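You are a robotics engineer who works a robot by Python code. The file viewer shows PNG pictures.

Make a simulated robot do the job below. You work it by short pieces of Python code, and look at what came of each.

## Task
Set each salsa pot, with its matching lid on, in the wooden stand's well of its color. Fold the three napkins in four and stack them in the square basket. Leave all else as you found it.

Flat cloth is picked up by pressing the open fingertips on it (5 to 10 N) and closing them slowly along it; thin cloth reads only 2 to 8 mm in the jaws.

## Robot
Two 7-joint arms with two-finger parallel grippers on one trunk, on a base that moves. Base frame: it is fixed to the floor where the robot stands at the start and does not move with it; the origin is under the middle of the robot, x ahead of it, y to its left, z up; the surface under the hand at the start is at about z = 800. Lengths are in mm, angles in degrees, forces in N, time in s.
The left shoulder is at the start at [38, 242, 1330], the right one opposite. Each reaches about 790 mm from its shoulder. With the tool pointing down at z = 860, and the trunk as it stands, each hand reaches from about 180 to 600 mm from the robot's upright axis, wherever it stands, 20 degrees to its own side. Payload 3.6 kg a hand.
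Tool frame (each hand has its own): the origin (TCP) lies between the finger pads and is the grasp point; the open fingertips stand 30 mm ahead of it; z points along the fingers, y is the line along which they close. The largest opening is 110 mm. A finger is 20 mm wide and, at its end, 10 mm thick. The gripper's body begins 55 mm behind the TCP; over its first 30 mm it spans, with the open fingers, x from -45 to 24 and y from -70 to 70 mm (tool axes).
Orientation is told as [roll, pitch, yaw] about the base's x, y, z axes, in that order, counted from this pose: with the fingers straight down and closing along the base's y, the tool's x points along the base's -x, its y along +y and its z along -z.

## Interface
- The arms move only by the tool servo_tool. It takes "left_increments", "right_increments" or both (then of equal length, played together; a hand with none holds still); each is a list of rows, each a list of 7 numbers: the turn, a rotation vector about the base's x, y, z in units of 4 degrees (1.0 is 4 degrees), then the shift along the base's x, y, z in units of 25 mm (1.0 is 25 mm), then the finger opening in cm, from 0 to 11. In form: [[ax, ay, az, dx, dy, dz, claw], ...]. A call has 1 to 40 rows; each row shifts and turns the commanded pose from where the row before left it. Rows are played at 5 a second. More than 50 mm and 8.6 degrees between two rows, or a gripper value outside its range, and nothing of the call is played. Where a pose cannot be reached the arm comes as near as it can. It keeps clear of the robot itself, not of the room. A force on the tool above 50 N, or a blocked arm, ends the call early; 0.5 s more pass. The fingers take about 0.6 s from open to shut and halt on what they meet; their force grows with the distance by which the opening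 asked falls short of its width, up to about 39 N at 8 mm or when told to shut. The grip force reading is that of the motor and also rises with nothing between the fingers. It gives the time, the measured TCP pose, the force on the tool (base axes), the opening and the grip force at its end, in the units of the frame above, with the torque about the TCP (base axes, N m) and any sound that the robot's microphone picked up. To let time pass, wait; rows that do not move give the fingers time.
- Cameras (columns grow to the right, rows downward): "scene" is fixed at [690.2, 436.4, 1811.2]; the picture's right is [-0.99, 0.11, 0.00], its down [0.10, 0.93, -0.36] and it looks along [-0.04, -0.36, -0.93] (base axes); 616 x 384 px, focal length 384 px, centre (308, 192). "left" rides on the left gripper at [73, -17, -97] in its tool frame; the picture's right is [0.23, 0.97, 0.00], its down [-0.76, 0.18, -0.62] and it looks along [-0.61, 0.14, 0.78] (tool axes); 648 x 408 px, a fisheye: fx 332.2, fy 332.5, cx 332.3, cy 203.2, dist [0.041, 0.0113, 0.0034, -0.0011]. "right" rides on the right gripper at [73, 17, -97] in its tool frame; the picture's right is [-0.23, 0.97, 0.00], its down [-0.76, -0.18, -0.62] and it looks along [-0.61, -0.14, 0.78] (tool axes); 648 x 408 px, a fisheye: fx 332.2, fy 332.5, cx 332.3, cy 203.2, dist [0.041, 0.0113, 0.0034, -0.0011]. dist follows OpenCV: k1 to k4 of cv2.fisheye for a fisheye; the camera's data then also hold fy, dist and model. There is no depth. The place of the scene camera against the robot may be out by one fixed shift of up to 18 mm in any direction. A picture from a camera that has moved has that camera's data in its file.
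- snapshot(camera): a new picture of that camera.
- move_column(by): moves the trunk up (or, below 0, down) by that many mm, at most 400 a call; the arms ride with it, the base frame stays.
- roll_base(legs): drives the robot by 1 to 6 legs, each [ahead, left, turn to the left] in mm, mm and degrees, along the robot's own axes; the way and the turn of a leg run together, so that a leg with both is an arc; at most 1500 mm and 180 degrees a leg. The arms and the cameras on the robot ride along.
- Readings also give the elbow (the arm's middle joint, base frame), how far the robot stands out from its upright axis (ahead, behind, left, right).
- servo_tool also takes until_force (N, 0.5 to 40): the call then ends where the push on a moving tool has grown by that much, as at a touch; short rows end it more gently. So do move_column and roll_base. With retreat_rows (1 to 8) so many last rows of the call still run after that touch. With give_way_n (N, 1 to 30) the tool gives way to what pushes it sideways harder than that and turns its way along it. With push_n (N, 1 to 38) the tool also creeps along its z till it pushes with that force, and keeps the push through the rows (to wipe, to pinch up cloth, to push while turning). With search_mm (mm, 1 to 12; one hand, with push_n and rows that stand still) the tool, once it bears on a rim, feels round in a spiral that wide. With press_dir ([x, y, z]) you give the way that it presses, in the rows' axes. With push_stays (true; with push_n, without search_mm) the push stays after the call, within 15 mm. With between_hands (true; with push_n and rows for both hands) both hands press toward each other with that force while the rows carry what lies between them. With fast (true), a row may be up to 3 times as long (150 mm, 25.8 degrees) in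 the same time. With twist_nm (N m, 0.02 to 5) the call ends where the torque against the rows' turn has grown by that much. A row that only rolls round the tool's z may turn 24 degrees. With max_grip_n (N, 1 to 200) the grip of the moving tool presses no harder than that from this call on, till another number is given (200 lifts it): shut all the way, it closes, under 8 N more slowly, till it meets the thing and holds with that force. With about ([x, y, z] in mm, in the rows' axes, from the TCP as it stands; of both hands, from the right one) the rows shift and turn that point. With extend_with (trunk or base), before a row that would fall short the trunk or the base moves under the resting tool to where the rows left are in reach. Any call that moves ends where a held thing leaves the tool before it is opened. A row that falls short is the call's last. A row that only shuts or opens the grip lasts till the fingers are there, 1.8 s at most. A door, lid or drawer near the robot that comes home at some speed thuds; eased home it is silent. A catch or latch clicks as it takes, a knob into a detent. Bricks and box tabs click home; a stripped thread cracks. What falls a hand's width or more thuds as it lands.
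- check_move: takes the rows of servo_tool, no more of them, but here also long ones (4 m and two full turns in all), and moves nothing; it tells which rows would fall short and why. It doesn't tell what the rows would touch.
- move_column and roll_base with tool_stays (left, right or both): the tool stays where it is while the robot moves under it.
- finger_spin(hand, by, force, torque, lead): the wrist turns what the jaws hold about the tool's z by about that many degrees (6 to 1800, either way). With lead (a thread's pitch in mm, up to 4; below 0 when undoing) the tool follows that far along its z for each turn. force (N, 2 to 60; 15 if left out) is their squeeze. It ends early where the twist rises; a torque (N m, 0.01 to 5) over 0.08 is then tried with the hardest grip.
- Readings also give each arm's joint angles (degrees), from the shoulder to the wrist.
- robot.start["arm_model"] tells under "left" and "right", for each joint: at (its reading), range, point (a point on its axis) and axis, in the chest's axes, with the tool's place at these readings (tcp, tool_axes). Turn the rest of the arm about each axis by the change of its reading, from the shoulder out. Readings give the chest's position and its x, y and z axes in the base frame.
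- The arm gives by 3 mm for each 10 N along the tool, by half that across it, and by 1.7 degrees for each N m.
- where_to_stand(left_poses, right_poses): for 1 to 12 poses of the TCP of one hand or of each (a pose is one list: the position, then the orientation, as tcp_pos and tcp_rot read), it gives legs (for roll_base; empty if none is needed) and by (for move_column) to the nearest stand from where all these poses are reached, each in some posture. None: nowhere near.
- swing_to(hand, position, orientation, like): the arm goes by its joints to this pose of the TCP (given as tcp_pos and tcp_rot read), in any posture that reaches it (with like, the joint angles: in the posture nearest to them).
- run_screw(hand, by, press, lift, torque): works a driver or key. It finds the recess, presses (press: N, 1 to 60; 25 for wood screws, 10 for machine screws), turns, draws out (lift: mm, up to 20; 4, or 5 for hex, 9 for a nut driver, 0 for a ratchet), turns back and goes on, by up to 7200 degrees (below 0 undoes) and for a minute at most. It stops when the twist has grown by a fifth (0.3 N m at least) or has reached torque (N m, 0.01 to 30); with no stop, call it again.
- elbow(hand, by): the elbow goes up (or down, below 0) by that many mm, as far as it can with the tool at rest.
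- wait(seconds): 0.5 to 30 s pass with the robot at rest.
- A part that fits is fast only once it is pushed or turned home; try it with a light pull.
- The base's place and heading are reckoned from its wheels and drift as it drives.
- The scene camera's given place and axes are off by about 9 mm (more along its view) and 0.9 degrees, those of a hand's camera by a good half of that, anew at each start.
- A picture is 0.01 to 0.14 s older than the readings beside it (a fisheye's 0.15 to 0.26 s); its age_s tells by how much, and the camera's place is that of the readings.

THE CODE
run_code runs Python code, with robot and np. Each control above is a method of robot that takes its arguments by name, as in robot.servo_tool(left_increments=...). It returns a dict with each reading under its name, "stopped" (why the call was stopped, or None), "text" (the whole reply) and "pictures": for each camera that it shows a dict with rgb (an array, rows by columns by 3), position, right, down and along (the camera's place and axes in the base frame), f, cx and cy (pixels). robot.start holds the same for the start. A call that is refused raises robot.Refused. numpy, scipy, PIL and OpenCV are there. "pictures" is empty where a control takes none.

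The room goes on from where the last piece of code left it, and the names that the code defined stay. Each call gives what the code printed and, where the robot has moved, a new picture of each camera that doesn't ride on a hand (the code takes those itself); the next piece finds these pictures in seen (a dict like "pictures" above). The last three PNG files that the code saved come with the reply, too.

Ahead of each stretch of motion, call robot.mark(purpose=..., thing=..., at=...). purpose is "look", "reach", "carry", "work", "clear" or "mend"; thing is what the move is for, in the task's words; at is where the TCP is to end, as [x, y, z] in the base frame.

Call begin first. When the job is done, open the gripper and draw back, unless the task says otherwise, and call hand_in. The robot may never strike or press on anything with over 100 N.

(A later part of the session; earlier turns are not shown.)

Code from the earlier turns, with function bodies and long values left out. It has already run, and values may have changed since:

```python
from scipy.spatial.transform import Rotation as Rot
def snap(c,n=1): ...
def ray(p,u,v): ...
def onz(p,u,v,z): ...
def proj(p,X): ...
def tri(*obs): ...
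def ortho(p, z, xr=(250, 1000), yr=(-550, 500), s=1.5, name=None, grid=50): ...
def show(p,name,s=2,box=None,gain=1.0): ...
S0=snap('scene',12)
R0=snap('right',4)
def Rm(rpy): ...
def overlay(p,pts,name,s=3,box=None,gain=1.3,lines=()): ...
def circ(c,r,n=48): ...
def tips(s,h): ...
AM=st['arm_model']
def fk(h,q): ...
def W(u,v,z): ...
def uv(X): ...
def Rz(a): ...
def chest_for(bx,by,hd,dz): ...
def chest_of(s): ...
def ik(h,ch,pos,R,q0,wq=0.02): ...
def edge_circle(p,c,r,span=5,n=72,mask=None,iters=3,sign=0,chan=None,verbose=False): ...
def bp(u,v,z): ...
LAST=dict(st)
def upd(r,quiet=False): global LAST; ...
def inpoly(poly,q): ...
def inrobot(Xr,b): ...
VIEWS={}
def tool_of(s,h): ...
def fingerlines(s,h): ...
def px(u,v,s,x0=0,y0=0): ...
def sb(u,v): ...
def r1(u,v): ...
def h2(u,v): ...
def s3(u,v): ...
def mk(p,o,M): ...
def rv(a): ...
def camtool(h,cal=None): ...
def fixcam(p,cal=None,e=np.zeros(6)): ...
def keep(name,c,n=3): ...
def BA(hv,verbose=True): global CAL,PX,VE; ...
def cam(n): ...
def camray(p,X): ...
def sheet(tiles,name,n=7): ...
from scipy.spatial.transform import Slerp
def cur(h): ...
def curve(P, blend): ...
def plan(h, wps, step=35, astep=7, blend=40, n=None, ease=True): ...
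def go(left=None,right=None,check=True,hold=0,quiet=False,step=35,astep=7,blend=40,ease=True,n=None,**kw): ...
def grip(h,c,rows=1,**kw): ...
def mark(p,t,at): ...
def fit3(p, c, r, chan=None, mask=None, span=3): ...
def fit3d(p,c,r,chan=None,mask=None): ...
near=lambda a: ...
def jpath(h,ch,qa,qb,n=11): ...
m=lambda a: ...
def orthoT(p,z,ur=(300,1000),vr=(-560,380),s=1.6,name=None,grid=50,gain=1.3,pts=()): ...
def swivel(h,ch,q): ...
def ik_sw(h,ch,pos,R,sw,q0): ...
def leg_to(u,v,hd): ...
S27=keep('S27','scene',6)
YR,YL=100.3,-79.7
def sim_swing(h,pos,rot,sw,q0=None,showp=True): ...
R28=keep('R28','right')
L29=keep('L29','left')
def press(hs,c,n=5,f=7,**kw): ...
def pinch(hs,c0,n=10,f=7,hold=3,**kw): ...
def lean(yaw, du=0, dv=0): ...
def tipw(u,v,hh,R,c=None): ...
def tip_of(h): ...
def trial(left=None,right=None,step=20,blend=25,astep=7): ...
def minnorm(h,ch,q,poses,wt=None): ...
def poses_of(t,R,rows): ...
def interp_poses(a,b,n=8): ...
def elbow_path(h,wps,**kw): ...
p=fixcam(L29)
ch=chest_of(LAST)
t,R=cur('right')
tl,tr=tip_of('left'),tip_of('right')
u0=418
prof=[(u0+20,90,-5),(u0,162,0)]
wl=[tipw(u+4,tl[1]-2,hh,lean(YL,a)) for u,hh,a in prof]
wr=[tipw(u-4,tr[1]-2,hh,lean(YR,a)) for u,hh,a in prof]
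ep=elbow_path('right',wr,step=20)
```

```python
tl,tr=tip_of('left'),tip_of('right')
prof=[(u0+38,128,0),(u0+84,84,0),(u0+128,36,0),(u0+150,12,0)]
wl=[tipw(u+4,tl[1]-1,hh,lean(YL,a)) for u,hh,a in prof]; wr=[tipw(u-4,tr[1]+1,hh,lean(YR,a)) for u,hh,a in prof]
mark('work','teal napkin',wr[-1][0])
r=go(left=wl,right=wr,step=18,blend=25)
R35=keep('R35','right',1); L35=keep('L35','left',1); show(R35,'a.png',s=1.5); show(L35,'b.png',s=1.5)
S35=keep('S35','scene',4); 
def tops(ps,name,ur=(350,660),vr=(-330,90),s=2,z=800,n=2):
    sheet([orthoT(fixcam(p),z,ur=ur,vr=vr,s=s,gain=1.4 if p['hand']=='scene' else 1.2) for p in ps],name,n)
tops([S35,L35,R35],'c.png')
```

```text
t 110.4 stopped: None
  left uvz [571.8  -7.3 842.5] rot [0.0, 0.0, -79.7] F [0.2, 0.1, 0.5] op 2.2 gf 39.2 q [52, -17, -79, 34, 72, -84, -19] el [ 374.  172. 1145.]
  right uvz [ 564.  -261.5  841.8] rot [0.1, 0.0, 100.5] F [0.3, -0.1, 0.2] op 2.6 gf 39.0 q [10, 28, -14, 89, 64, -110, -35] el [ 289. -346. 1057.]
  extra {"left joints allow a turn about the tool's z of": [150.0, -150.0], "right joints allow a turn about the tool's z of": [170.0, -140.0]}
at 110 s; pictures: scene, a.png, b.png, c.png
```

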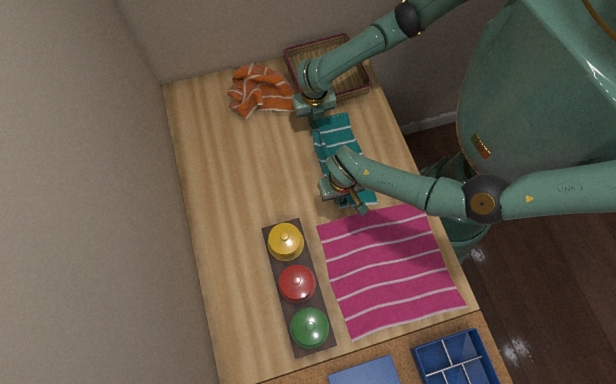

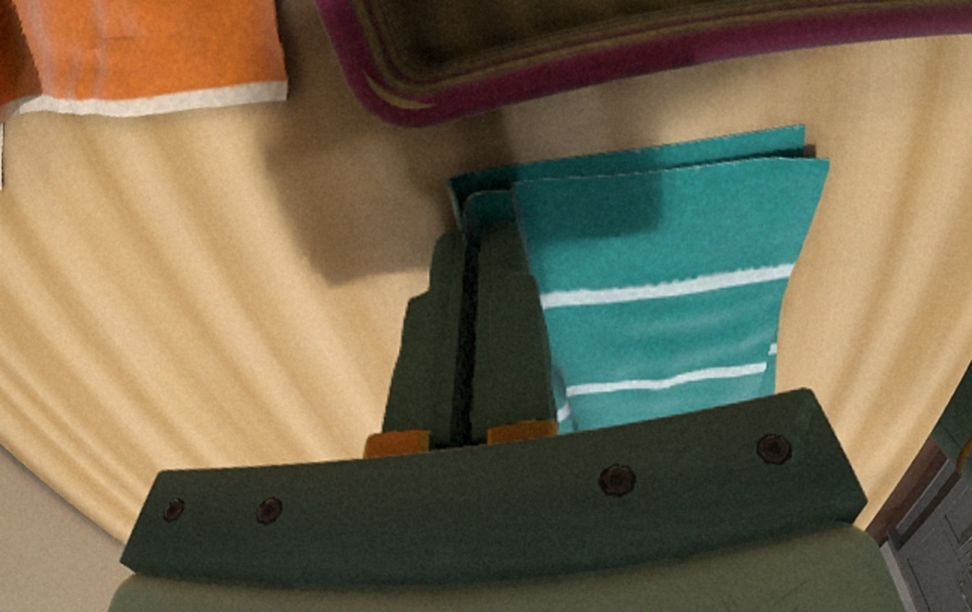

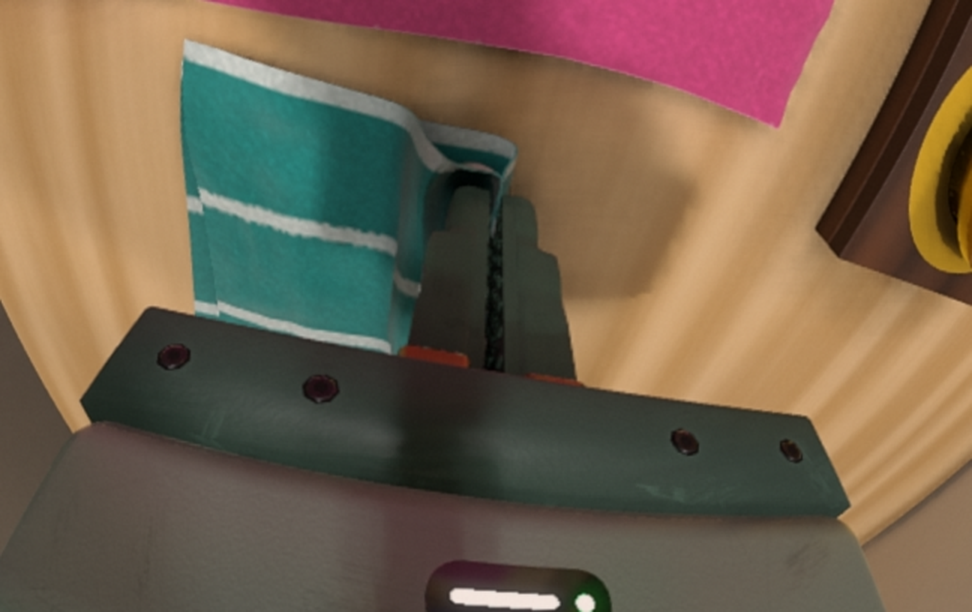

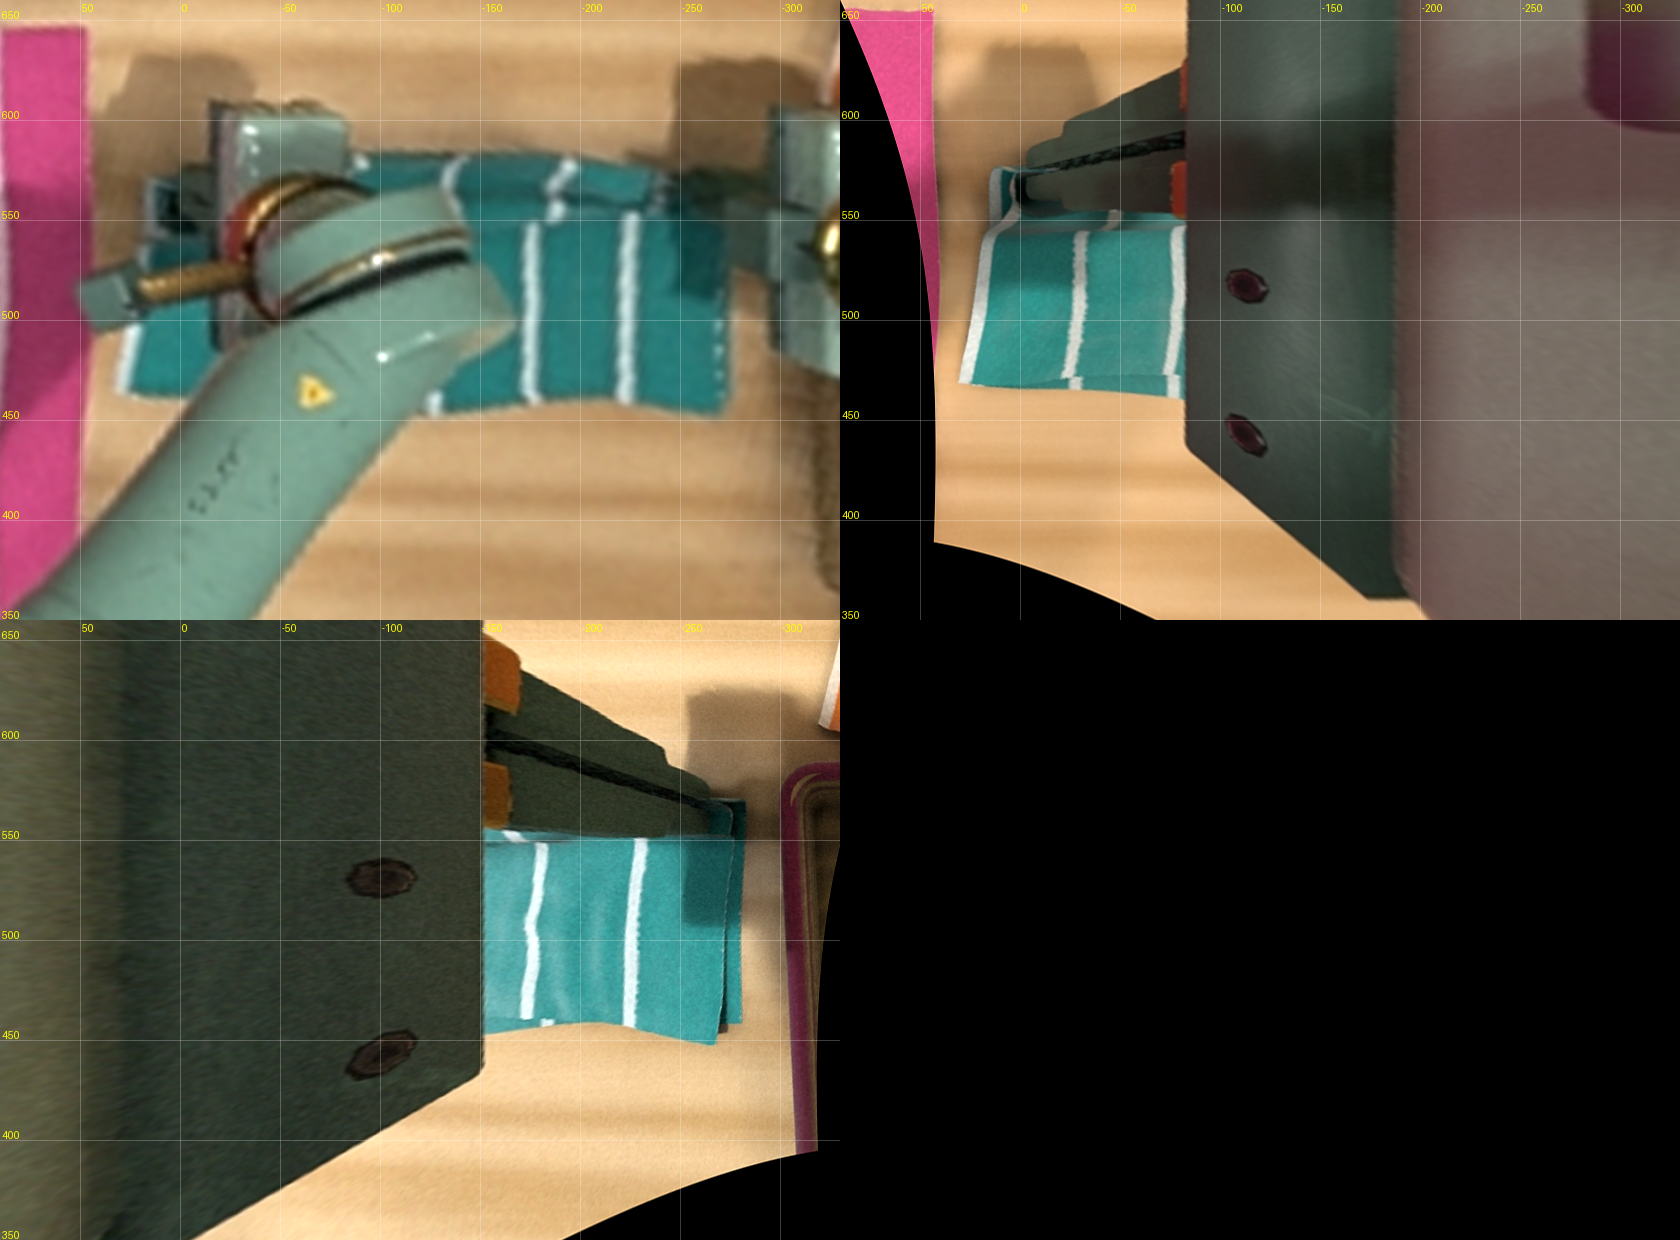

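```python
tl,tr=tip_of('left'),tip_of('right')
wl=[tipw(tl[0]+17,tl[1],16,lean(YL,-7),3.6)]; wr=[tipw(tr[0]+17,tr[1],15,lean(YR,0),3.6)]
mark('clear','teal napkin',wr[-1][0])
r=go(left=wl,right=wr,n=4,ease=False,hold=2)
R36=keep('R36','right',1); L36=keep('L36','left',1); show(R36,'a.png',s=1.5,gain=1.3); show(L36,'b.png',s=1.5,gain=1.3)
S36=keep('S36','scene',4); tops([S36,L36,R36],'c.png')
```

```text
t 111.7 stopped: None
  left uvz [584.8  -7.6 845. ] rot [6.7, -0.5, -79.9] F [0.2, 0.0, 0.2] op 36.2 gf 0.0 q [51, -14, -81, 41, 66, -80, -15] el [ 373.  187. 1140.]
  right uvz [ 580.4 -261.4  844.9] rot [0.2, 0.0, 100.2] F [0.1, 0.2, 0.1] op 36.5 gf 0.0 q [13, 27, -14, 86, 64, -110, -36] el [ 304. -341. 1060.]
  extra {'left_mean force': [0.35, 0.03, 0.24], 'right_mean force': [0.22, 0.24, 0.04], "left joints allow a turn about the tool's z of": [160.0, -150.0], "right joints allow a turn about the tool's z of": [190.0, -140.0]}
at 112 s; pictures: scene, a.png, b.png, c.png
```

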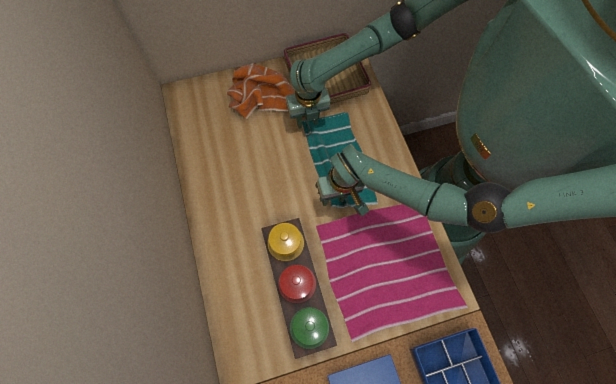

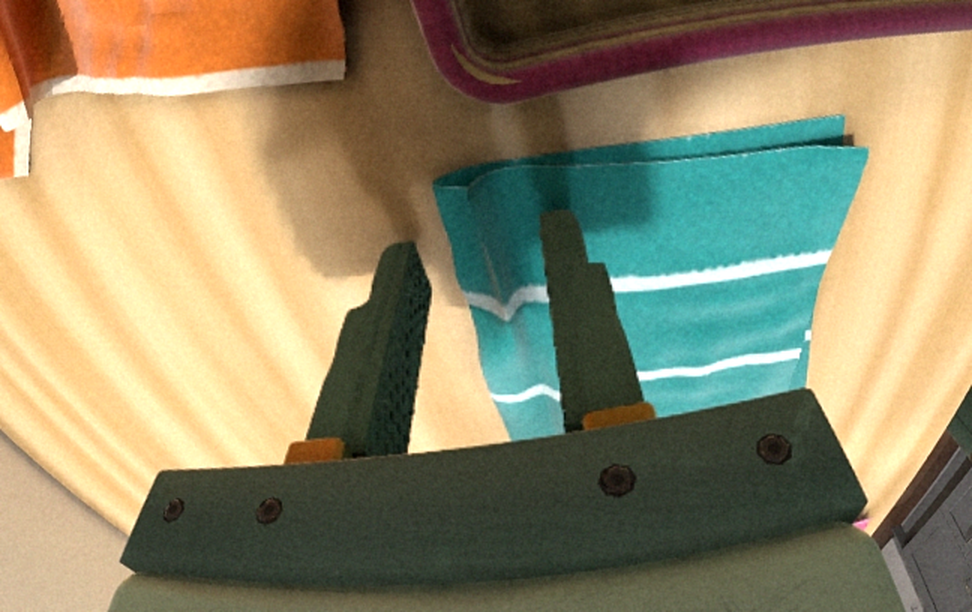

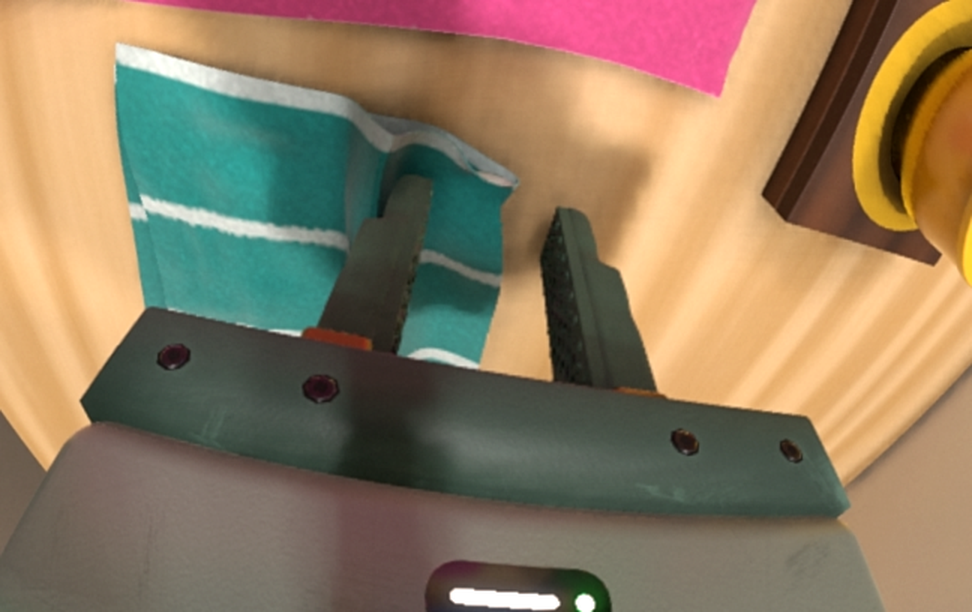

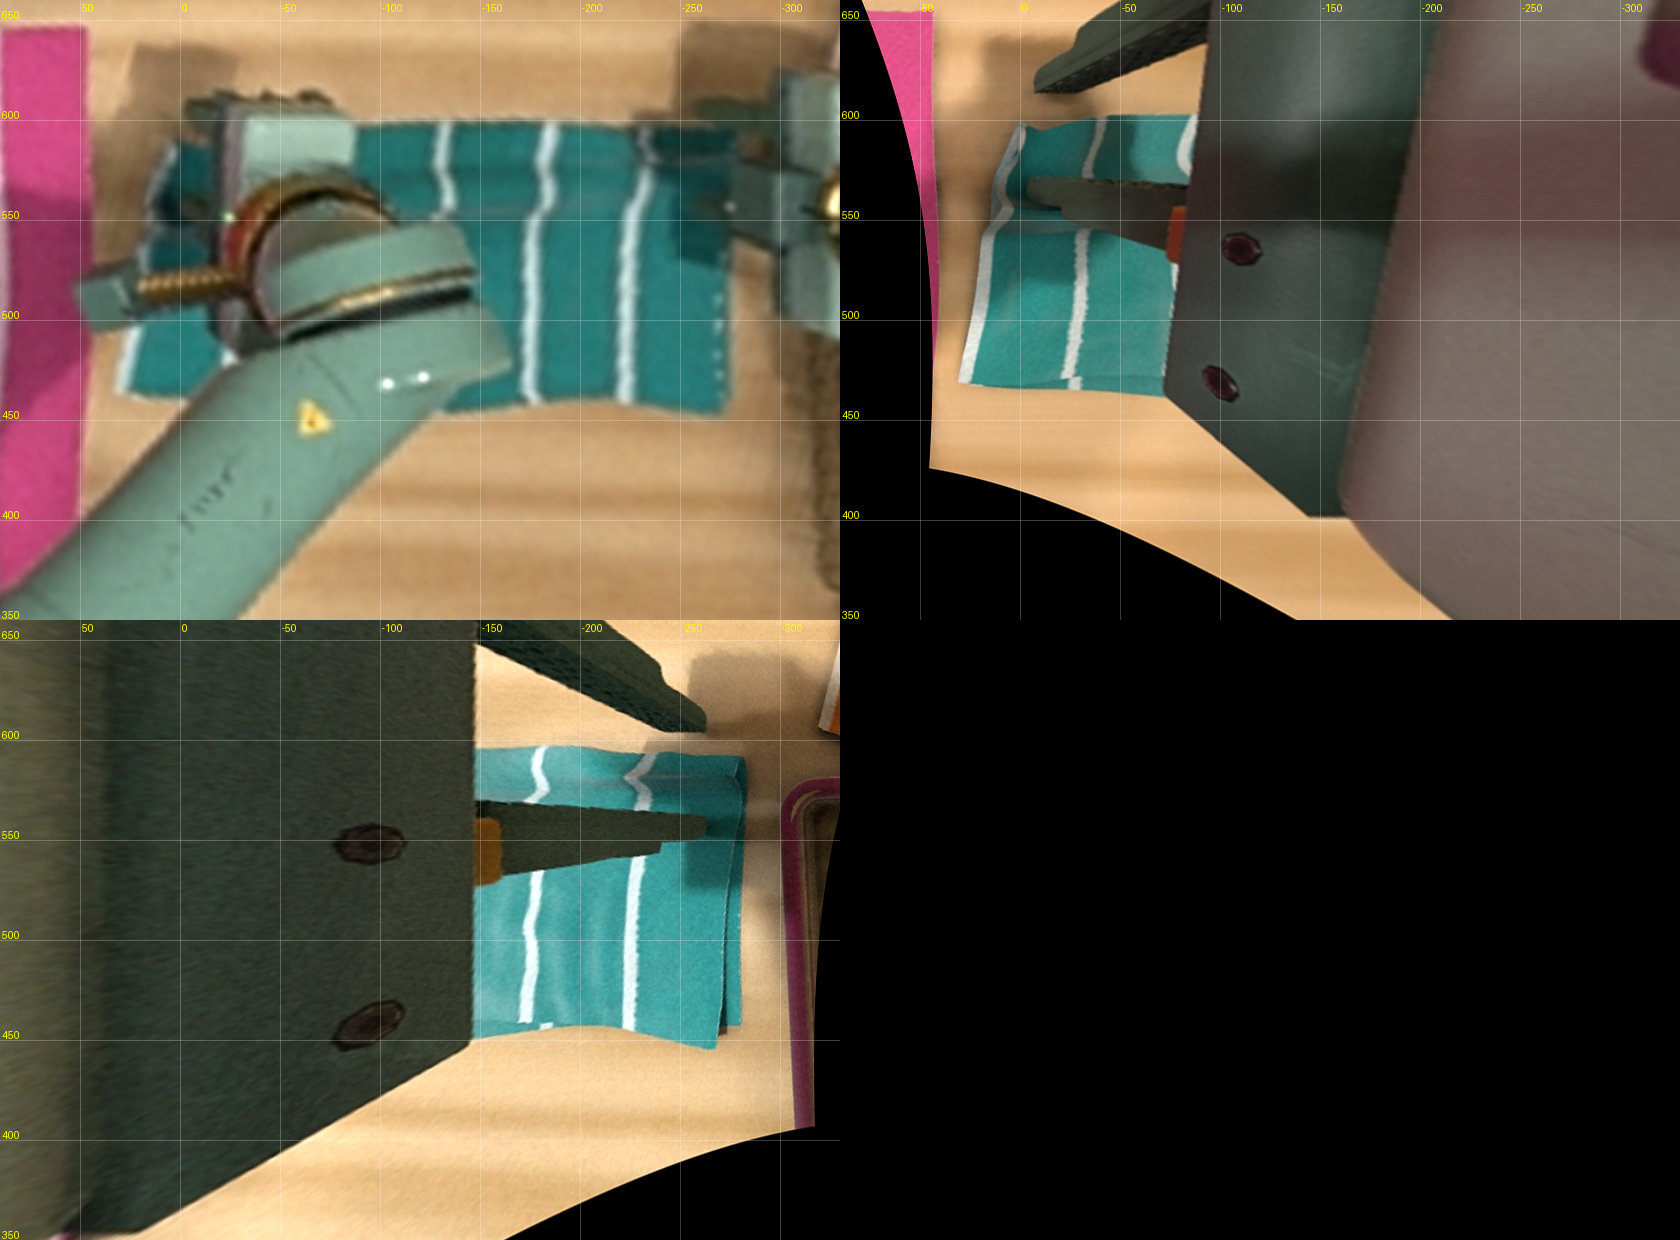

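```python
def chest_uv(u,v,hd,dz=0):
    b=W(u,v,0); f=dz/-150; pit=2.85+5.9*f; H=Rz(hd+10.3)
    return b+H@np.array([18.5+36.5*f,0,1331+dz]), H@rv([0,pit,0])
YN,YF=10.3,-169.7
def keyposes(LU=15):
    K={'right':[],'left':[]}
    for (uc,v,hh,dv) in((534,-125,70,0),(534,-125,2,0),(534,-125,160,0),(510,-260,205,14),(463,-503,205,28),(463,-503,148,28),(463,-383,17,8)):
        K['right'].append(tipw(uc-48,v,hh,lean(YN,-LU,dv))[:2]); K['left'].append(tipw(uc+48,v,hh,lean(YF,LU,dv))[:2])
    return K
def segdist(a,b,c,d):
    s=np.linspace(0,1,12)[:,None]; A=a+(b-a)*s; B=c+(d-c)*s; return np.linalg.norm(A[:,None]-B[None],axis=2).min()
def armpts(h,ch,q):
    c,C=ch; p,R,pts=fk(h,q); return pts@C.T+c, C@p+c
def evalstance(u,v,hd,dz=0,swr=45,swl=70,verbose=False):
    ch=chest_uv(u,v,hd,dz); K=keyposes(); res={}
    for h,sw in(('right',swr),('left',swl)):
        q,e,el=ik_sw(h,ch,*K[h][0],sw,[30,30,-40,90,80,-100,0]); ps=[]
        for a,b in zip(K[h][:-1],K[h][1:]): ps+=interp_poses(a,b,3)
        o=minnorm(h,ch,q,ps); res[h]=(o,ps,e)
    out={}
    for h in res:
        o,ps,e=res[h]; Q=np.array([q for q,_ in o]); rg=np.array(AM[h]['range'])
        err=max(np.linalg.norm(armpts(h,ch,q)[1]-p[0]) for q,p in zip(Q,ps)); mg=np.minimum(Q-rg[:,0],rg[:,1]-Q).min(0)
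        out[h]=(round(max(err,e),1),'j%d'%(mg.argmin()+1),int(mg.min()),'j4',int(Q[:,3].min()),'j6',int(Q[:,5].min()),int(Q[:,5].max()),'elv',int(min(e_[1] for _,e_ in o)))
    d=min(segdist(*armpts('right',ch,a[0])[0][[3,5]],*armpts('left',ch,b[0])[0][[3,5]]) for a,b in zip(res['right'][0],res['left'][0]))
    return out,int(d)
for stc in((155,-90,-60),(155,-90,-45),(155,-130,-45),(155,-60,-60),(155,-150,-30),(155,-130,-60),(155,-100,-75)):
    print(stc,*evalstance(*stc))
T=[orthoT(fixcam(p),z,ur=(330,610),vr=(-560,-280),s=2.6,gain=1.5,grid=20) for p,z in((S27,841),(S27,803),(R28,841),(R0,841))]; sheet(T,'a.png',2)
```

```text
(155, -90, -60) {'right': (np.float64(86.4), 'j2', 0, 'j4', 49, 'j6', -139, -77, 'elv', -457), 'left': (np.float64(0.0), 'j4', 17, 'j4', 79, 'j6', -111, -93, 'elv', -127)} 204
(155, -90, -45) {'right': (np.float64(0.0), 'j2', 3, 'j4', 60, 'j6', -142, -80, 'elv', -527), 'left': (np.float64(0.0), 'j2', 25, 'j4', 59, 'j6', -112, -85, 'elv', -119)} 201
(155, -130, -45) {'right': (np.float64(35.1), 'j2', 0, 'j4', 54, 'j6', -154, -79, 'elv', -538), 'left': (np.float64(0.0), 'j4', 24, 'j4', 71, 'j6', -114, -92, 'elv', -126)} 201
(155, -60, -60) {'right': (np.float64(55.3), 'j2', 0, 'j4', 51, 'j6', -134, -76, 'elv', -444), 'left': (np.float64(0.0), 'j4', 20, 'j4', 71, 'j6', -112, -91, 'elv', -124)} 203
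(155, -150, -30) {'right': (np.float64(0.0), 'j6', 1, 'j4', 62, 'j6', -162, -84, 'elv', -584), 'left': (np.float64(0.0), 'j2', 18, 'j4', 54, 'j6', -115, -83, 'elv', -120)} 190
(155, -130, -60) {'right': (np.float64(127.0), 'j2', 0, 'j4', 47, 'j6', -144, -79, 'elv', -473), 'left': (np.float64(0.0), 'j4', 13, 'j4', 88, 'j6', -112, -93, 'elv', -128)} 205
(155, -100, -75) {'right': (np.float64(156.1), 'j2', 0, 'j4', 47, 'j6', -133, -79, 'elv', -400), 'left': (np.float64(0.0), 'j4', 8, 'j4', 96, 'j6', -115, -87, 'elv', -127)} 205
at 112 s; pictures: a.png
```

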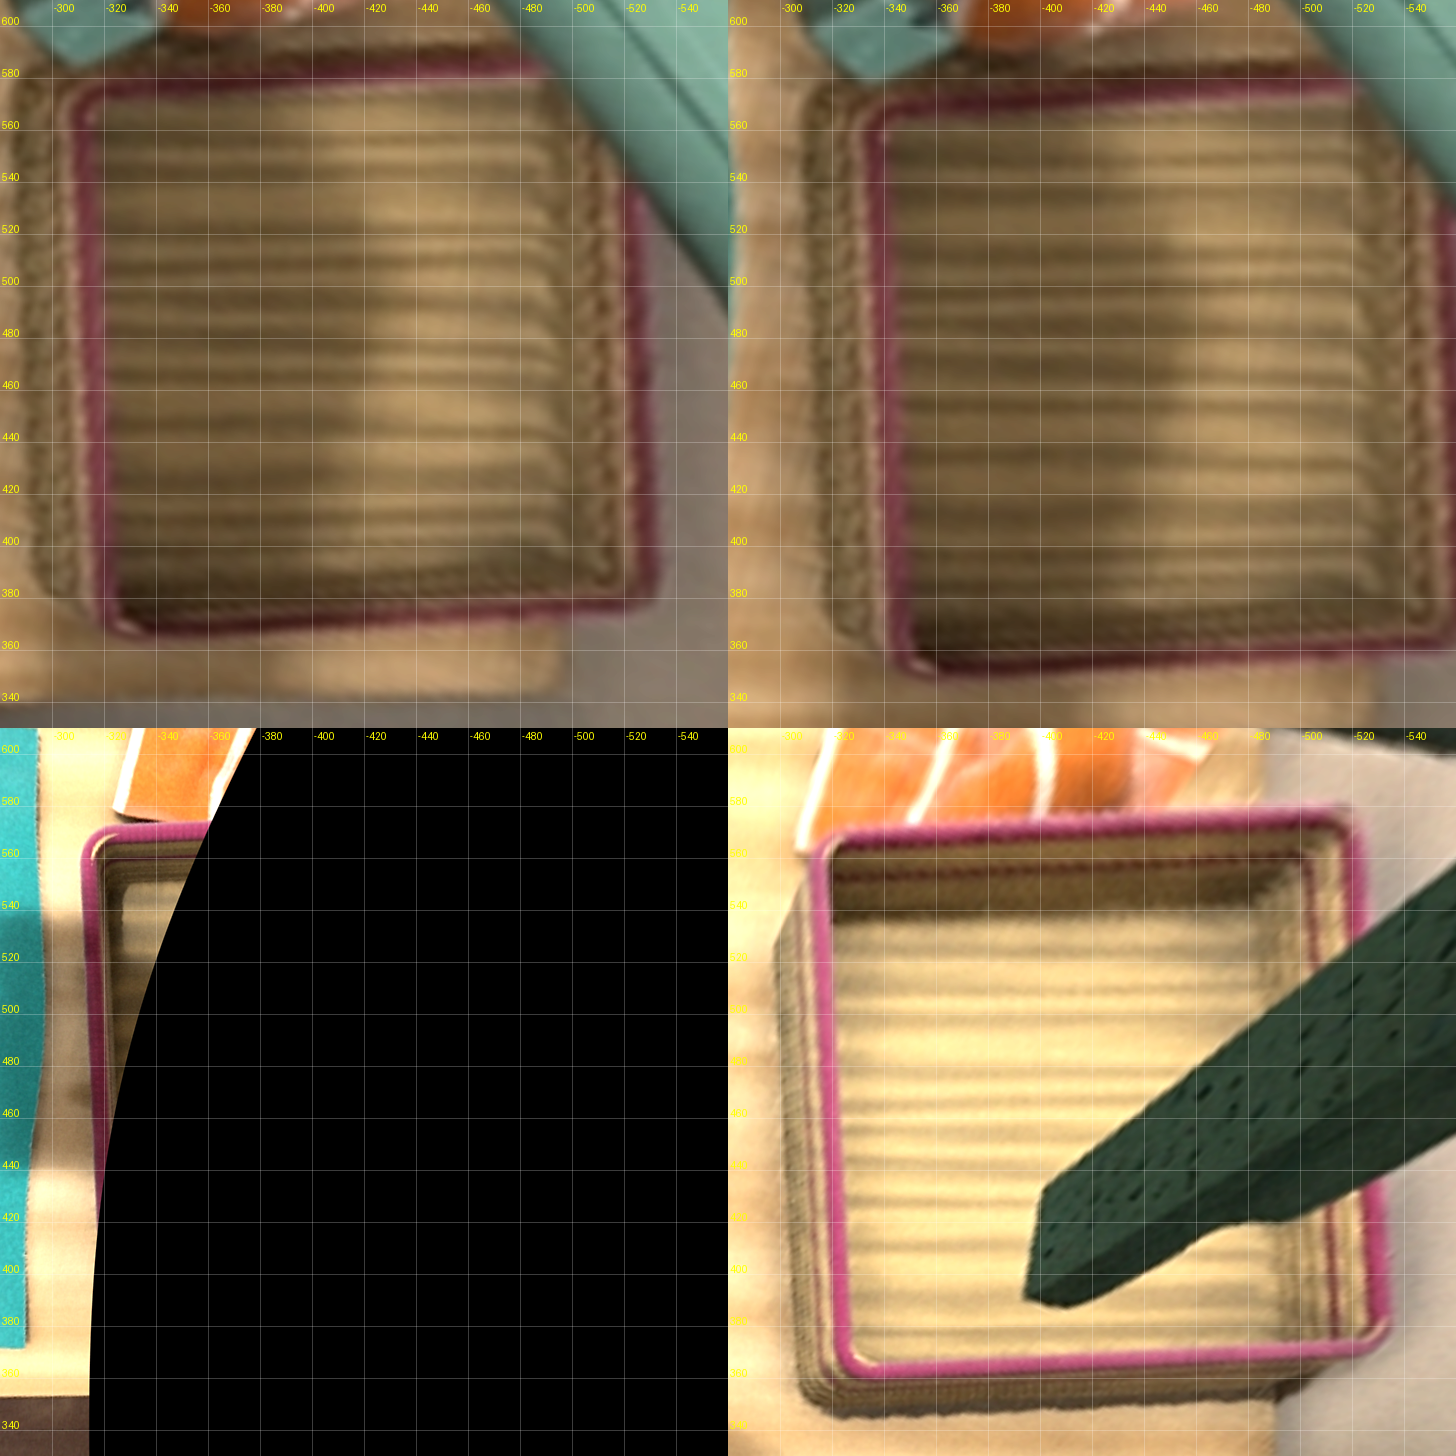

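```python
def evalseq(stc,seq,swr,swl,LU=15,ang=0):
    ch=chest_uv(*stc); out={}; res={}
    for h,sw,sg,Y in(('right',swr,-1,YN),('left',swl,1,YF)):
        K=[tipw(uc+sg*48,v,hh,lean(Y,sg*LU,dv))[:2] for uc,v,hh,dv in seq]
        q,e,el=ik_sw(h,ch,*K[0],sw,[30,30,-40,90,80,-100,0]); ps=[K[0]]
        for a,b in zip(K[:-1],K[1:]): ps+=interp_poses(a,b,2)
        o=minnorm(h,ch,q,ps); res[h]=o; Q=np.array([q for q,_ in o]); rg=np.array(AM[h]['range'])
        err=max(np.linalg.norm(armpts(h,ch,q)[1]-p[0]) for q,p in zip(Q,ps)); mg=np.minimum(Q-rg[:,0],rg[:,1]-Q).min(0)
        cl=min(np.hypot(*(uv(x)[:2]-stc[:2])) for q in Q for x in np.linspace(*armpts(h,ch,q)[0][[3,5]],6))
        out[h]='err %d j%d %d j4 %d j6 %d elv %d axis %d'%(max(err,e),mg.argmin()+1,mg.min(),Q[:,3].min(),Q[:,5].min(),min(e_[1] for _,e_ in o),cl)
    return out
PIN=[(534,-125,70,0),(534,-125,2,0),(534,-125,205,0)]; BAS=[(473,-500,205,28),(473,-500,148,28),(473,-385,17,8)]
for stc in((150,-40,-30,0),(150,-80,-30,0),(150,0,-35,0),(150,-40,-45,0),(150,-100,-20,0),(150,0,-50,0)):
    for swr in(50,70): print('pin',stc,swr,evalseq(stc,PIN,swr,70))
for stc in((150,-40,-60,0),(150,-90,-60,0),(150,-40,-50,0),(150,-90,-70,0),(150,-60,-70,0),(150,-140,-80,0),(150,-20,-55,0)):
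    for swr in(35,55): print('bas',stc,swr,evalseq(stc,BAS,swr,70))
```

```text
pin (150, -40, -30, 0) 50 {'right': 'err 0 j2 22 j4 77 j6 -131 elv -357 axis 264', 'left': 'err 0 j5 42 j4 65 j6 -116 elv 123 axis 419'}
pin (150, -40, -30, 0) 70 {'right': 'err 0 j2 21 j4 77 j6 -110 elv -392 axis 279', 'left': 'err 0 j5 42 j4 65 j6 -116 elv 123 axis 419'}
pin (150, -80, -30, 0) 50 {'right': 'err 0 j2 15 j4 72 j6 -132 elv -366 axis 248', 'left': 'err 0 j4 42 j4 73 j6 -117 elv 124 axis 432'}
pin (150, -80, -30, 0) 70 {'right': 'err 0 j2 14 j4 72 j6 -111 elv -398 axis 261', 'left': 'err 0 j4 42 j4 73 j6 -117 elv 124 axis 432'}
pin (150, 0, -35, 0) 50 {'right': 'err 0 j2 23 j4 76 j6 -128 elv -336 axis 276', 'left': 'err 0 j5 43 j4 63 j6 -114 elv 128 axis 420'}
pin (150, 0, -35, 0) 70 {'right': 'err 0 j2 22 j4 76 j6 -107 elv -374 axis 290', 'left': 'err 0 j5 43 j4 63 j6 -114 elv 128 axis 420'}
pin (150, -40, -45, 0) 50 {'right': 'err 0 j2 8 j4 63 j6 -123 elv -327 axis 235', 'left': 'err 0 j4 32 j4 83 j6 -117 elv 138 axis 450'}
pin (150, -40, -45, 0) 70 {'right': 'err 0 j2 7 j4 63 j6 -105 elv -363 axis 252', 'left': 'err 0 j4 32 j4 83 j6 -117 elv 138 axis 450'}
pin (150, -100, -20, 0) 50 {'right': 'err 0 j2 20 j4 78 j6 -138 elv -386 axis 255', 'left': 'err 0 j5 41 j4 62 j6 -118 elv 106 axis 409'}
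pin (150, -100, -20, 0) 70 {'right': 'err 0 j2 20 j4 78 j6 -115 elv -409 axis 269', 'left': 'err 0 j5 41 j4 62 j6 -118 elv 106 axis 409'}
pin (150, 0, -50, 0) 50 {'right': 'err 0 j2 9 j4 61 j6 -120 elv -301 axis 244', 'left': 'err 0 j4 33 j4 82 j6 -115 elv 141 axis 453'}
pin (150, 0, -50, 0) 70 {'right': 'err 0 j2 7 j4 61 j6 -102 elv -338 axis 260', 'left': 'err 0 j4 33 j4 82 j6 -115 elv 141 axis 453'}
bas (150, -40, -60, 0) 35 {'right': 'err 0 j2 20 j4 66 j6 -114 elv -376 axis 292', 'left': 'err 0 j2 48 j4 63 j6 -70 elv -112 axis 441'}
bas (150, -40, -60, 0) 55 {'right': 'err 0 j2 23 j4 66 j6 -108 elv -422 axis 319', 'left': 'err 0 j2 48 j4 63 j6 -70 elv -112 axis 441'}
bas (150, -90, -60, 0) 35 {'right': 'err 0 j2 19 j4 71 j6 -121 elv -414 axis 275', 'left': 'err 0 j4 53 j4 77 j6 -71 elv -114 axis 456'}
bas (150, -90, -60, 0) 55 {'right': 'err 0 j2 22 j4 71 j6 -116 elv -463 axis 297', 'left': 'err 0 j4 53 j4 77 j6 -71 elv -114 axis 456'}
bas (150, -40, -50, 0) 35 {'right': 'err 0 j2 30 j4 78 j6 -122 elv -403 axis 317', 'left': 'err 0 j2 32 j4 44 j6 -71 elv -114 axis 394'}
bas (150, -40, -50, 0) 55 {'right': 'err 0 j2 34 j4 78 j6 -116 elv -455 axis 343', 'left': 'err 0 j2 32 j4 44 j6 -71 elv -114 axis 394'}
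bas (150, -90, -70, 0) 35 {'right': 'err 0 j2 9 j4 60 j6 -113 elv -383 axis 247', 'left': 'err 0 j4 42 j4 87 j6 -73 elv -120 axis 473'}
bas (150, -90, -70, 0) 55 {'right': 'err 0 j2 11 j4 60 j6 -108 elv -427 axis 270', 'left': 'err 0 j4 42 j4 87 j6 -73 elv -120 axis 473'}
bas (150, -60, -70, 0) 35 {'right': 'err 0 j2 9 j4 56 j6 -108 elv -361 axis 256', 'left': 'err 0 j4 49 j4 81 j6 -72 elv -118 axis 474'}
bas (150, -60, -70, 0) 55 {'right': 'err 0 j2 11 j4 56 j6 -103 elv -402 axis 280', 'left': 'err 0 j4 49 j4 81 j6 -72 elv -118 axis 474'}
bas (150, -140, -80, 0) 35 {'right': 'err 0 j2 0 j4 55 j6 -111 elv -387 axis 199', 'left': 'err 0 j4 23 j4 103 j6 -76 elv -123 axis 462'}
bas (150, -140, -80, 0) 55 {'right': 'err 0 j2 0 j4 55 j6 -107 elv -429 axis 220', 'left': 'err 0 j4 23 j4 103 j6 -76 elv -123 axis 462'}
bas (150, -20, -55, 0) 35 {'right': 'err 0 j2 25 j4 70 j6 -115 elv -375 axis 312', 'left': 'err 0 j2 36 j4 46 j6 -71 elv -114 axis 407'}
bas (150, -20, -55, 0) 55 {'right': 'err 0 j2 29 j4 70 j6 -109 elv -423 axis 341', 'left': 'err 0 j2 36 j4 46 j6 -71 elv -114 axis 407'}
at 112 s; pictures: none, as the robot has not moved
```

```python
def stance_now():
    x,y,h=LAST['robot x, y, heading']; a=uv([x,y,0]); return np.array([a[0],a[1],h-10.3])
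def simrun(h,q,segs,verbose=True):
    # segs: list of (stance, pose); both are interpolated
    rg=np.array(AM[h]['range']); out=[]
    for (sa,pa),(sb2,pb) in zip(segs[:-1],segs[1:]):
        n=6; worst=0; mg=99; elv=1e3
        for s,ps in zip(np.linspace(0,1,n+1)[1:],interp_poses(pa,pb,n)):
            ch=chest_uv(*(np.array(sa)*(1-s)+np.array(sb2)*s)); q,el=minnorm(h,ch,q,[ps])[0]
            worst=max(worst,np.linalg.norm(armpts(h,ch,q)[1]-ps[0])); m=np.minimum(q-rg[:,0],rg[:,1]-q); mg=min(mg,m.min()); elv=min(elv,el[1])
        out.append(q.copy())
        if verbose: print(' ',h,uv(pb[0]).round(),'err %.0f margin %.0f min elv %.0f'%(worst,mg,elv),q.round().astype(int),el.round())
    return out
s0=stance_now(); print(s0)
for s1 in((150,-35,-46),):
  for h,sg,Y,mid in(('right',-1,YN,(W(500,-215,935),lean(50,-8))),('left',1,YF,(W(565,0,935),lean(-120,0)))):
    segs=[(s0,cur(h)),(s0,mid),(s1,mid)]+[(s1,tipw(uc+sg*48,v,hh,lean(Y,sg*15,dv))[:2]) for uc,v,hh,dv in PIN+BAS]
    simrun(h,LAST[h+'_joint angles'],segs)
```

```text
[133.4  14.4   8.1]
  right [ 500. -215.  935.] err 0 margin 21 min elv -342 [  -3   16   -4  123   66 -136   32] [ 215. -305. 1029.]
  right [ 500. -215.  935.] err 0 margin 6 min elv -296 [  31  -17  -53   74   51 -118   11] [ 191. -261. 1082.]
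  right [ 478. -125.  899.] err 0 margin 3 min elv -251 [  15  -20  -58   78   29 -105   47] [ 149. -194. 1056.]
  right [ 478. -125.  831.] err 0 margin 3 min elv -208 [ 18 -19 -62  63  26 -87  43] [ 155. -208. 1057.]
  right [ 478. -125. 1034.] err 56 margin 0 min elv -203 [  15  -23  -53   94   46 -142   62] [ 159. -186. 1063.]
  right [ 418. -486. 1031.] err 6 margin 0 min elv -395 [  36   11  -41  101   48 -126   37] [ 102. -395. 1083.]
  right [ 418. -486.  974.] err 0 margin 35 min elv -397 [  34   14  -47   95   41 -111   35] [  86. -397. 1078.]
  right [ 417. -381.  846.] err 0 margin 33 min elv -389 [ 27  10 -52  82  42 -90  30] [  80. -354. 1053.]
  left [565.  -0. 935.] err 0 margin 11 min elv 200 [  58   -6  -79   64   86 -105  -38] [ 398.  234. 1159.]
  left [565.  -0. 935.] err 0 margin 16 min elv 257 [ 33  74 -70 128  77 -83  -3] [ 605.  263. 1239.]
  left [ 590. -125.  899.] err 0 margin 20 min elv 150 [ 44  50 -69  96 100 -90 -67] [ 616.  150. 1170.]
  left [ 590. -125.  831.] err 0 margin 50 min elv 133 [ 39  44 -69  84  94 -83 -76] [ 597.  133. 1139.]
  left [ 590. -125. 1034.] err 0 margin 32 min elv 142 [  58   58  -68  112  119 -106  -51] [ 642.  164. 1233.]
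  left [ 528. -486. 1031.] err 0 margin 24 min elv -112 [ 65   1 -59  50  90 -78 -75] [ 534. -112. 1198.]
  left [ 528. -486.  974.] err 0 margin 20 min elv -120 [ 62  -3 -59  39  87 -70 -86] [ 512. -120. 1185.]
  left [ 529. -381.  846.] err 0 margin 20 min elv -114 [ 55  -3 -64  28  88 -77 -89] [ 495. -106. 1150.]
at 112 s; pictures: none, as the robot has not moved
```

```python
def ride(pose,sa,sb2):
    Rr=Rz(sb2[2]-sa[2]); return (W(sb2[0],sb2[1],0)+Rr@(pose[0]-W(sa[0],sa[1],0)),Rr@pose[1])
SA,SB=(150,-35,-30),(150,-35,-57)
for h,sg,Y,mid in(('right',-1,YN,(W(530,-255,930),lean(65,0))),('left',1,YF,(W(570,-5,930),lean(-115,0)))):
    segs=[(s0,cur(h)),(s0,mid),(SA,mid)]+[(SA,tipw(uc+sg*48,v,hh,lean(Y,sg*15,dv))[:2]) for uc,v,hh,dv in PIN]
    segs+=[(SB,ride(segs[-1][1],SA,SB))]+[(SB,tipw(uc+sg*48,v,hh,lean(Y,sg*15,dv))[:2]) for uc,v,hh,dv in BAS]
    simrun(h,LAST[h+'_joint angles'],segs)
```

```text
right [ 530. -255.  930.] err 0 margin 23 min elv -346 [   5   26   -5  111   82 -141   21] [ 264. -346. 1050.]
  right [ 530. -255.  930.] err 0 margin 17 min elv -339 [  35   -6  -41   74   63 -129    4] [ 248. -309. 1082.]
  right [ 478. -125.  899.] err 0 margin 11 min elv -296 [  12  -12  -49   91   30 -111   55] [ 160. -222. 1036.]
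  right [ 478. -125.  831.] err 0 margin 12 min elv -241 [ 14  -9 -54  78  26 -93  53] [ 165. -241. 1035.]
  right [ 478. -125. 1034.] err 33 margin 0 min elv -234 [   9  -23  -41  106   39 -148   63] [ 176. -168. 1054.]
  right [ 402. -264. 1034.] err 21 margin 0 min elv -179 [  12  -23  -44  106   48 -151   71] [ 122. -179. 1058.]
  right [ 418. -486. 1031.] err 0 margin 3 min elv -382 [  45    3  -52   89   47 -116   33] [  93. -382. 1109.]
  right [ 418. -486.  974.] err 0 margin 27 min elv -382 [  43    5  -57   83   41 -103   30] [  83. -379. 1101.]
  right [ 417. -381.  846.] err 0 margin 23 min elv -371 [ 34   0 -61  70  44 -84  24] [  83. -333. 1071.]
  left [570.  -5. 930.] err 0 margin 11 min elv 197 [  58   -8  -78   60   84 -104  -35] [ 397.  224. 1159.]
  left [570.  -5. 930.] err 0 margin 26 min elv 243 [ 44  52 -72 114  85 -99  -5] [ 546.  278. 1174.]
  left [ 590. -125.  899.] err 0 margin 34 min elv 145 [  51   27  -70   78  101 -102  -73] [ 555.  145. 1144.]
  left [ 590. -125.  831.] err 0 margin 44 min elv 123 [ 46  21 -70  64  93 -93 -84] [ 532.  123. 1118.]
  left [ 590. -125. 1034.] err 0 margin 43 min elv 136 [  65   33  -71   94  121 -116  -54] [ 593.  161. 1209.]
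  left [ 501. -315. 1034.] err 0 margin 43 min elv -62 [  65   33  -71   94  121 -116  -54] [ 633.  -62. 1209.]
  left [ 528. -486. 1031.] err 0 margin 42 min elv -109 [ 58  19 -55  71  87 -81 -63] [ 581. -109. 1173.]
  left [ 528. -486.  974.] err 0 margin 39 min elv -109 [ 54  16 -55  63  83 -73 -71] [ 564. -109. 1153.]
  left [ 529. -381.  846.] err 0 margin 40 min elv -102 [ 47  18 -60  56  86 -80 -73] [ 554.  -82. 1120.]
at 112 s; pictures: none, as the robot has not moved
```

```python
mark('clear','teal napkin',W(530,-255,930))
tl,tr=uv(cur('left')[0]),uv(cur('right')[0])
r=go(left=[(W(tl[0]+2,tl[1],880),None,3.6),(W(570,-5,930),lean(-115,0),4.6)],right=[(W(tr[0]+2,tr[1],880),None,3.6),(W(530,-255,930),lean(65,0),4.6)],step=30,astep=7.5,blend=25)
R37=keep('R37','right'); L37=keep('L37','left'); show(R37,'a.png',s=1.5); show(L37,'b.png',s=1.5)
mark('reach','teal napkin',W(530,-255,930))
lg=leg_to(*SA); print(lg)
r=upd(robot.roll_base(legs=[lg],tool_stays='both')); print(stance_now())
R38=keep('R38','right'); L38=keep('L38','left'); S38=keep('S38','scene',4); tops([S38,L38,R38],'c.png')
print(swivel('right',chest_of(LAST),LAST['right_joint angles']))
```

```text
t 114.0 stopped: None
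  left uvz [570.9  -3.8 929.5] rot [-0.1, 0.0, -114.8] F [0.3, 0.0, 0.0] op 45.1 gf 0.0 q [57, -8, -78, 60, 84, -104, -36] el [ 396.  224. 1159.]
  right uvz [ 531.  -255.   930.1] rot [0.2, 0.0, 65.0] F [0.2, 0.0, 0.2] op 46.4 gf 0.1 q [5, 26, -4, 111, 82, -140, 21] el [ 265. -347. 1052.]
  extra {"left joints allow a turn about the tool's z of": [130.0, -210.0], "right joints allow a turn about the tool's z of": [170.0, -190.0]}
[26.13557518221636, -46.17353105764653, -38.099999999999994]
t 119.9 stopped: None
  left uvz [571.   -8.6 929.8] rot [-0.2, 0.3, -115.8] F [0.2, -0.4, 0.0] op 45.1 gf 0.1 q [44, 51, -72, 114, 85, -100, -5] el [ 550.  274. 1175.]
  right uvz [ 528.6 -258.1  930.2] rot [-0.2, -0.1, 64.5] F [0.3, -0.2, 0.3] op 46.4 gf 0.0 q [35, -6, -41, 75, 63, -129, 4] el [ 246. -309. 1083.]
[150.9 -31.4 -30.5]
(np.float64(18.005136083850676), np.float64(512.0282653241073))
at 120 s; pictures: scene, a.png, b.png, c.png
```

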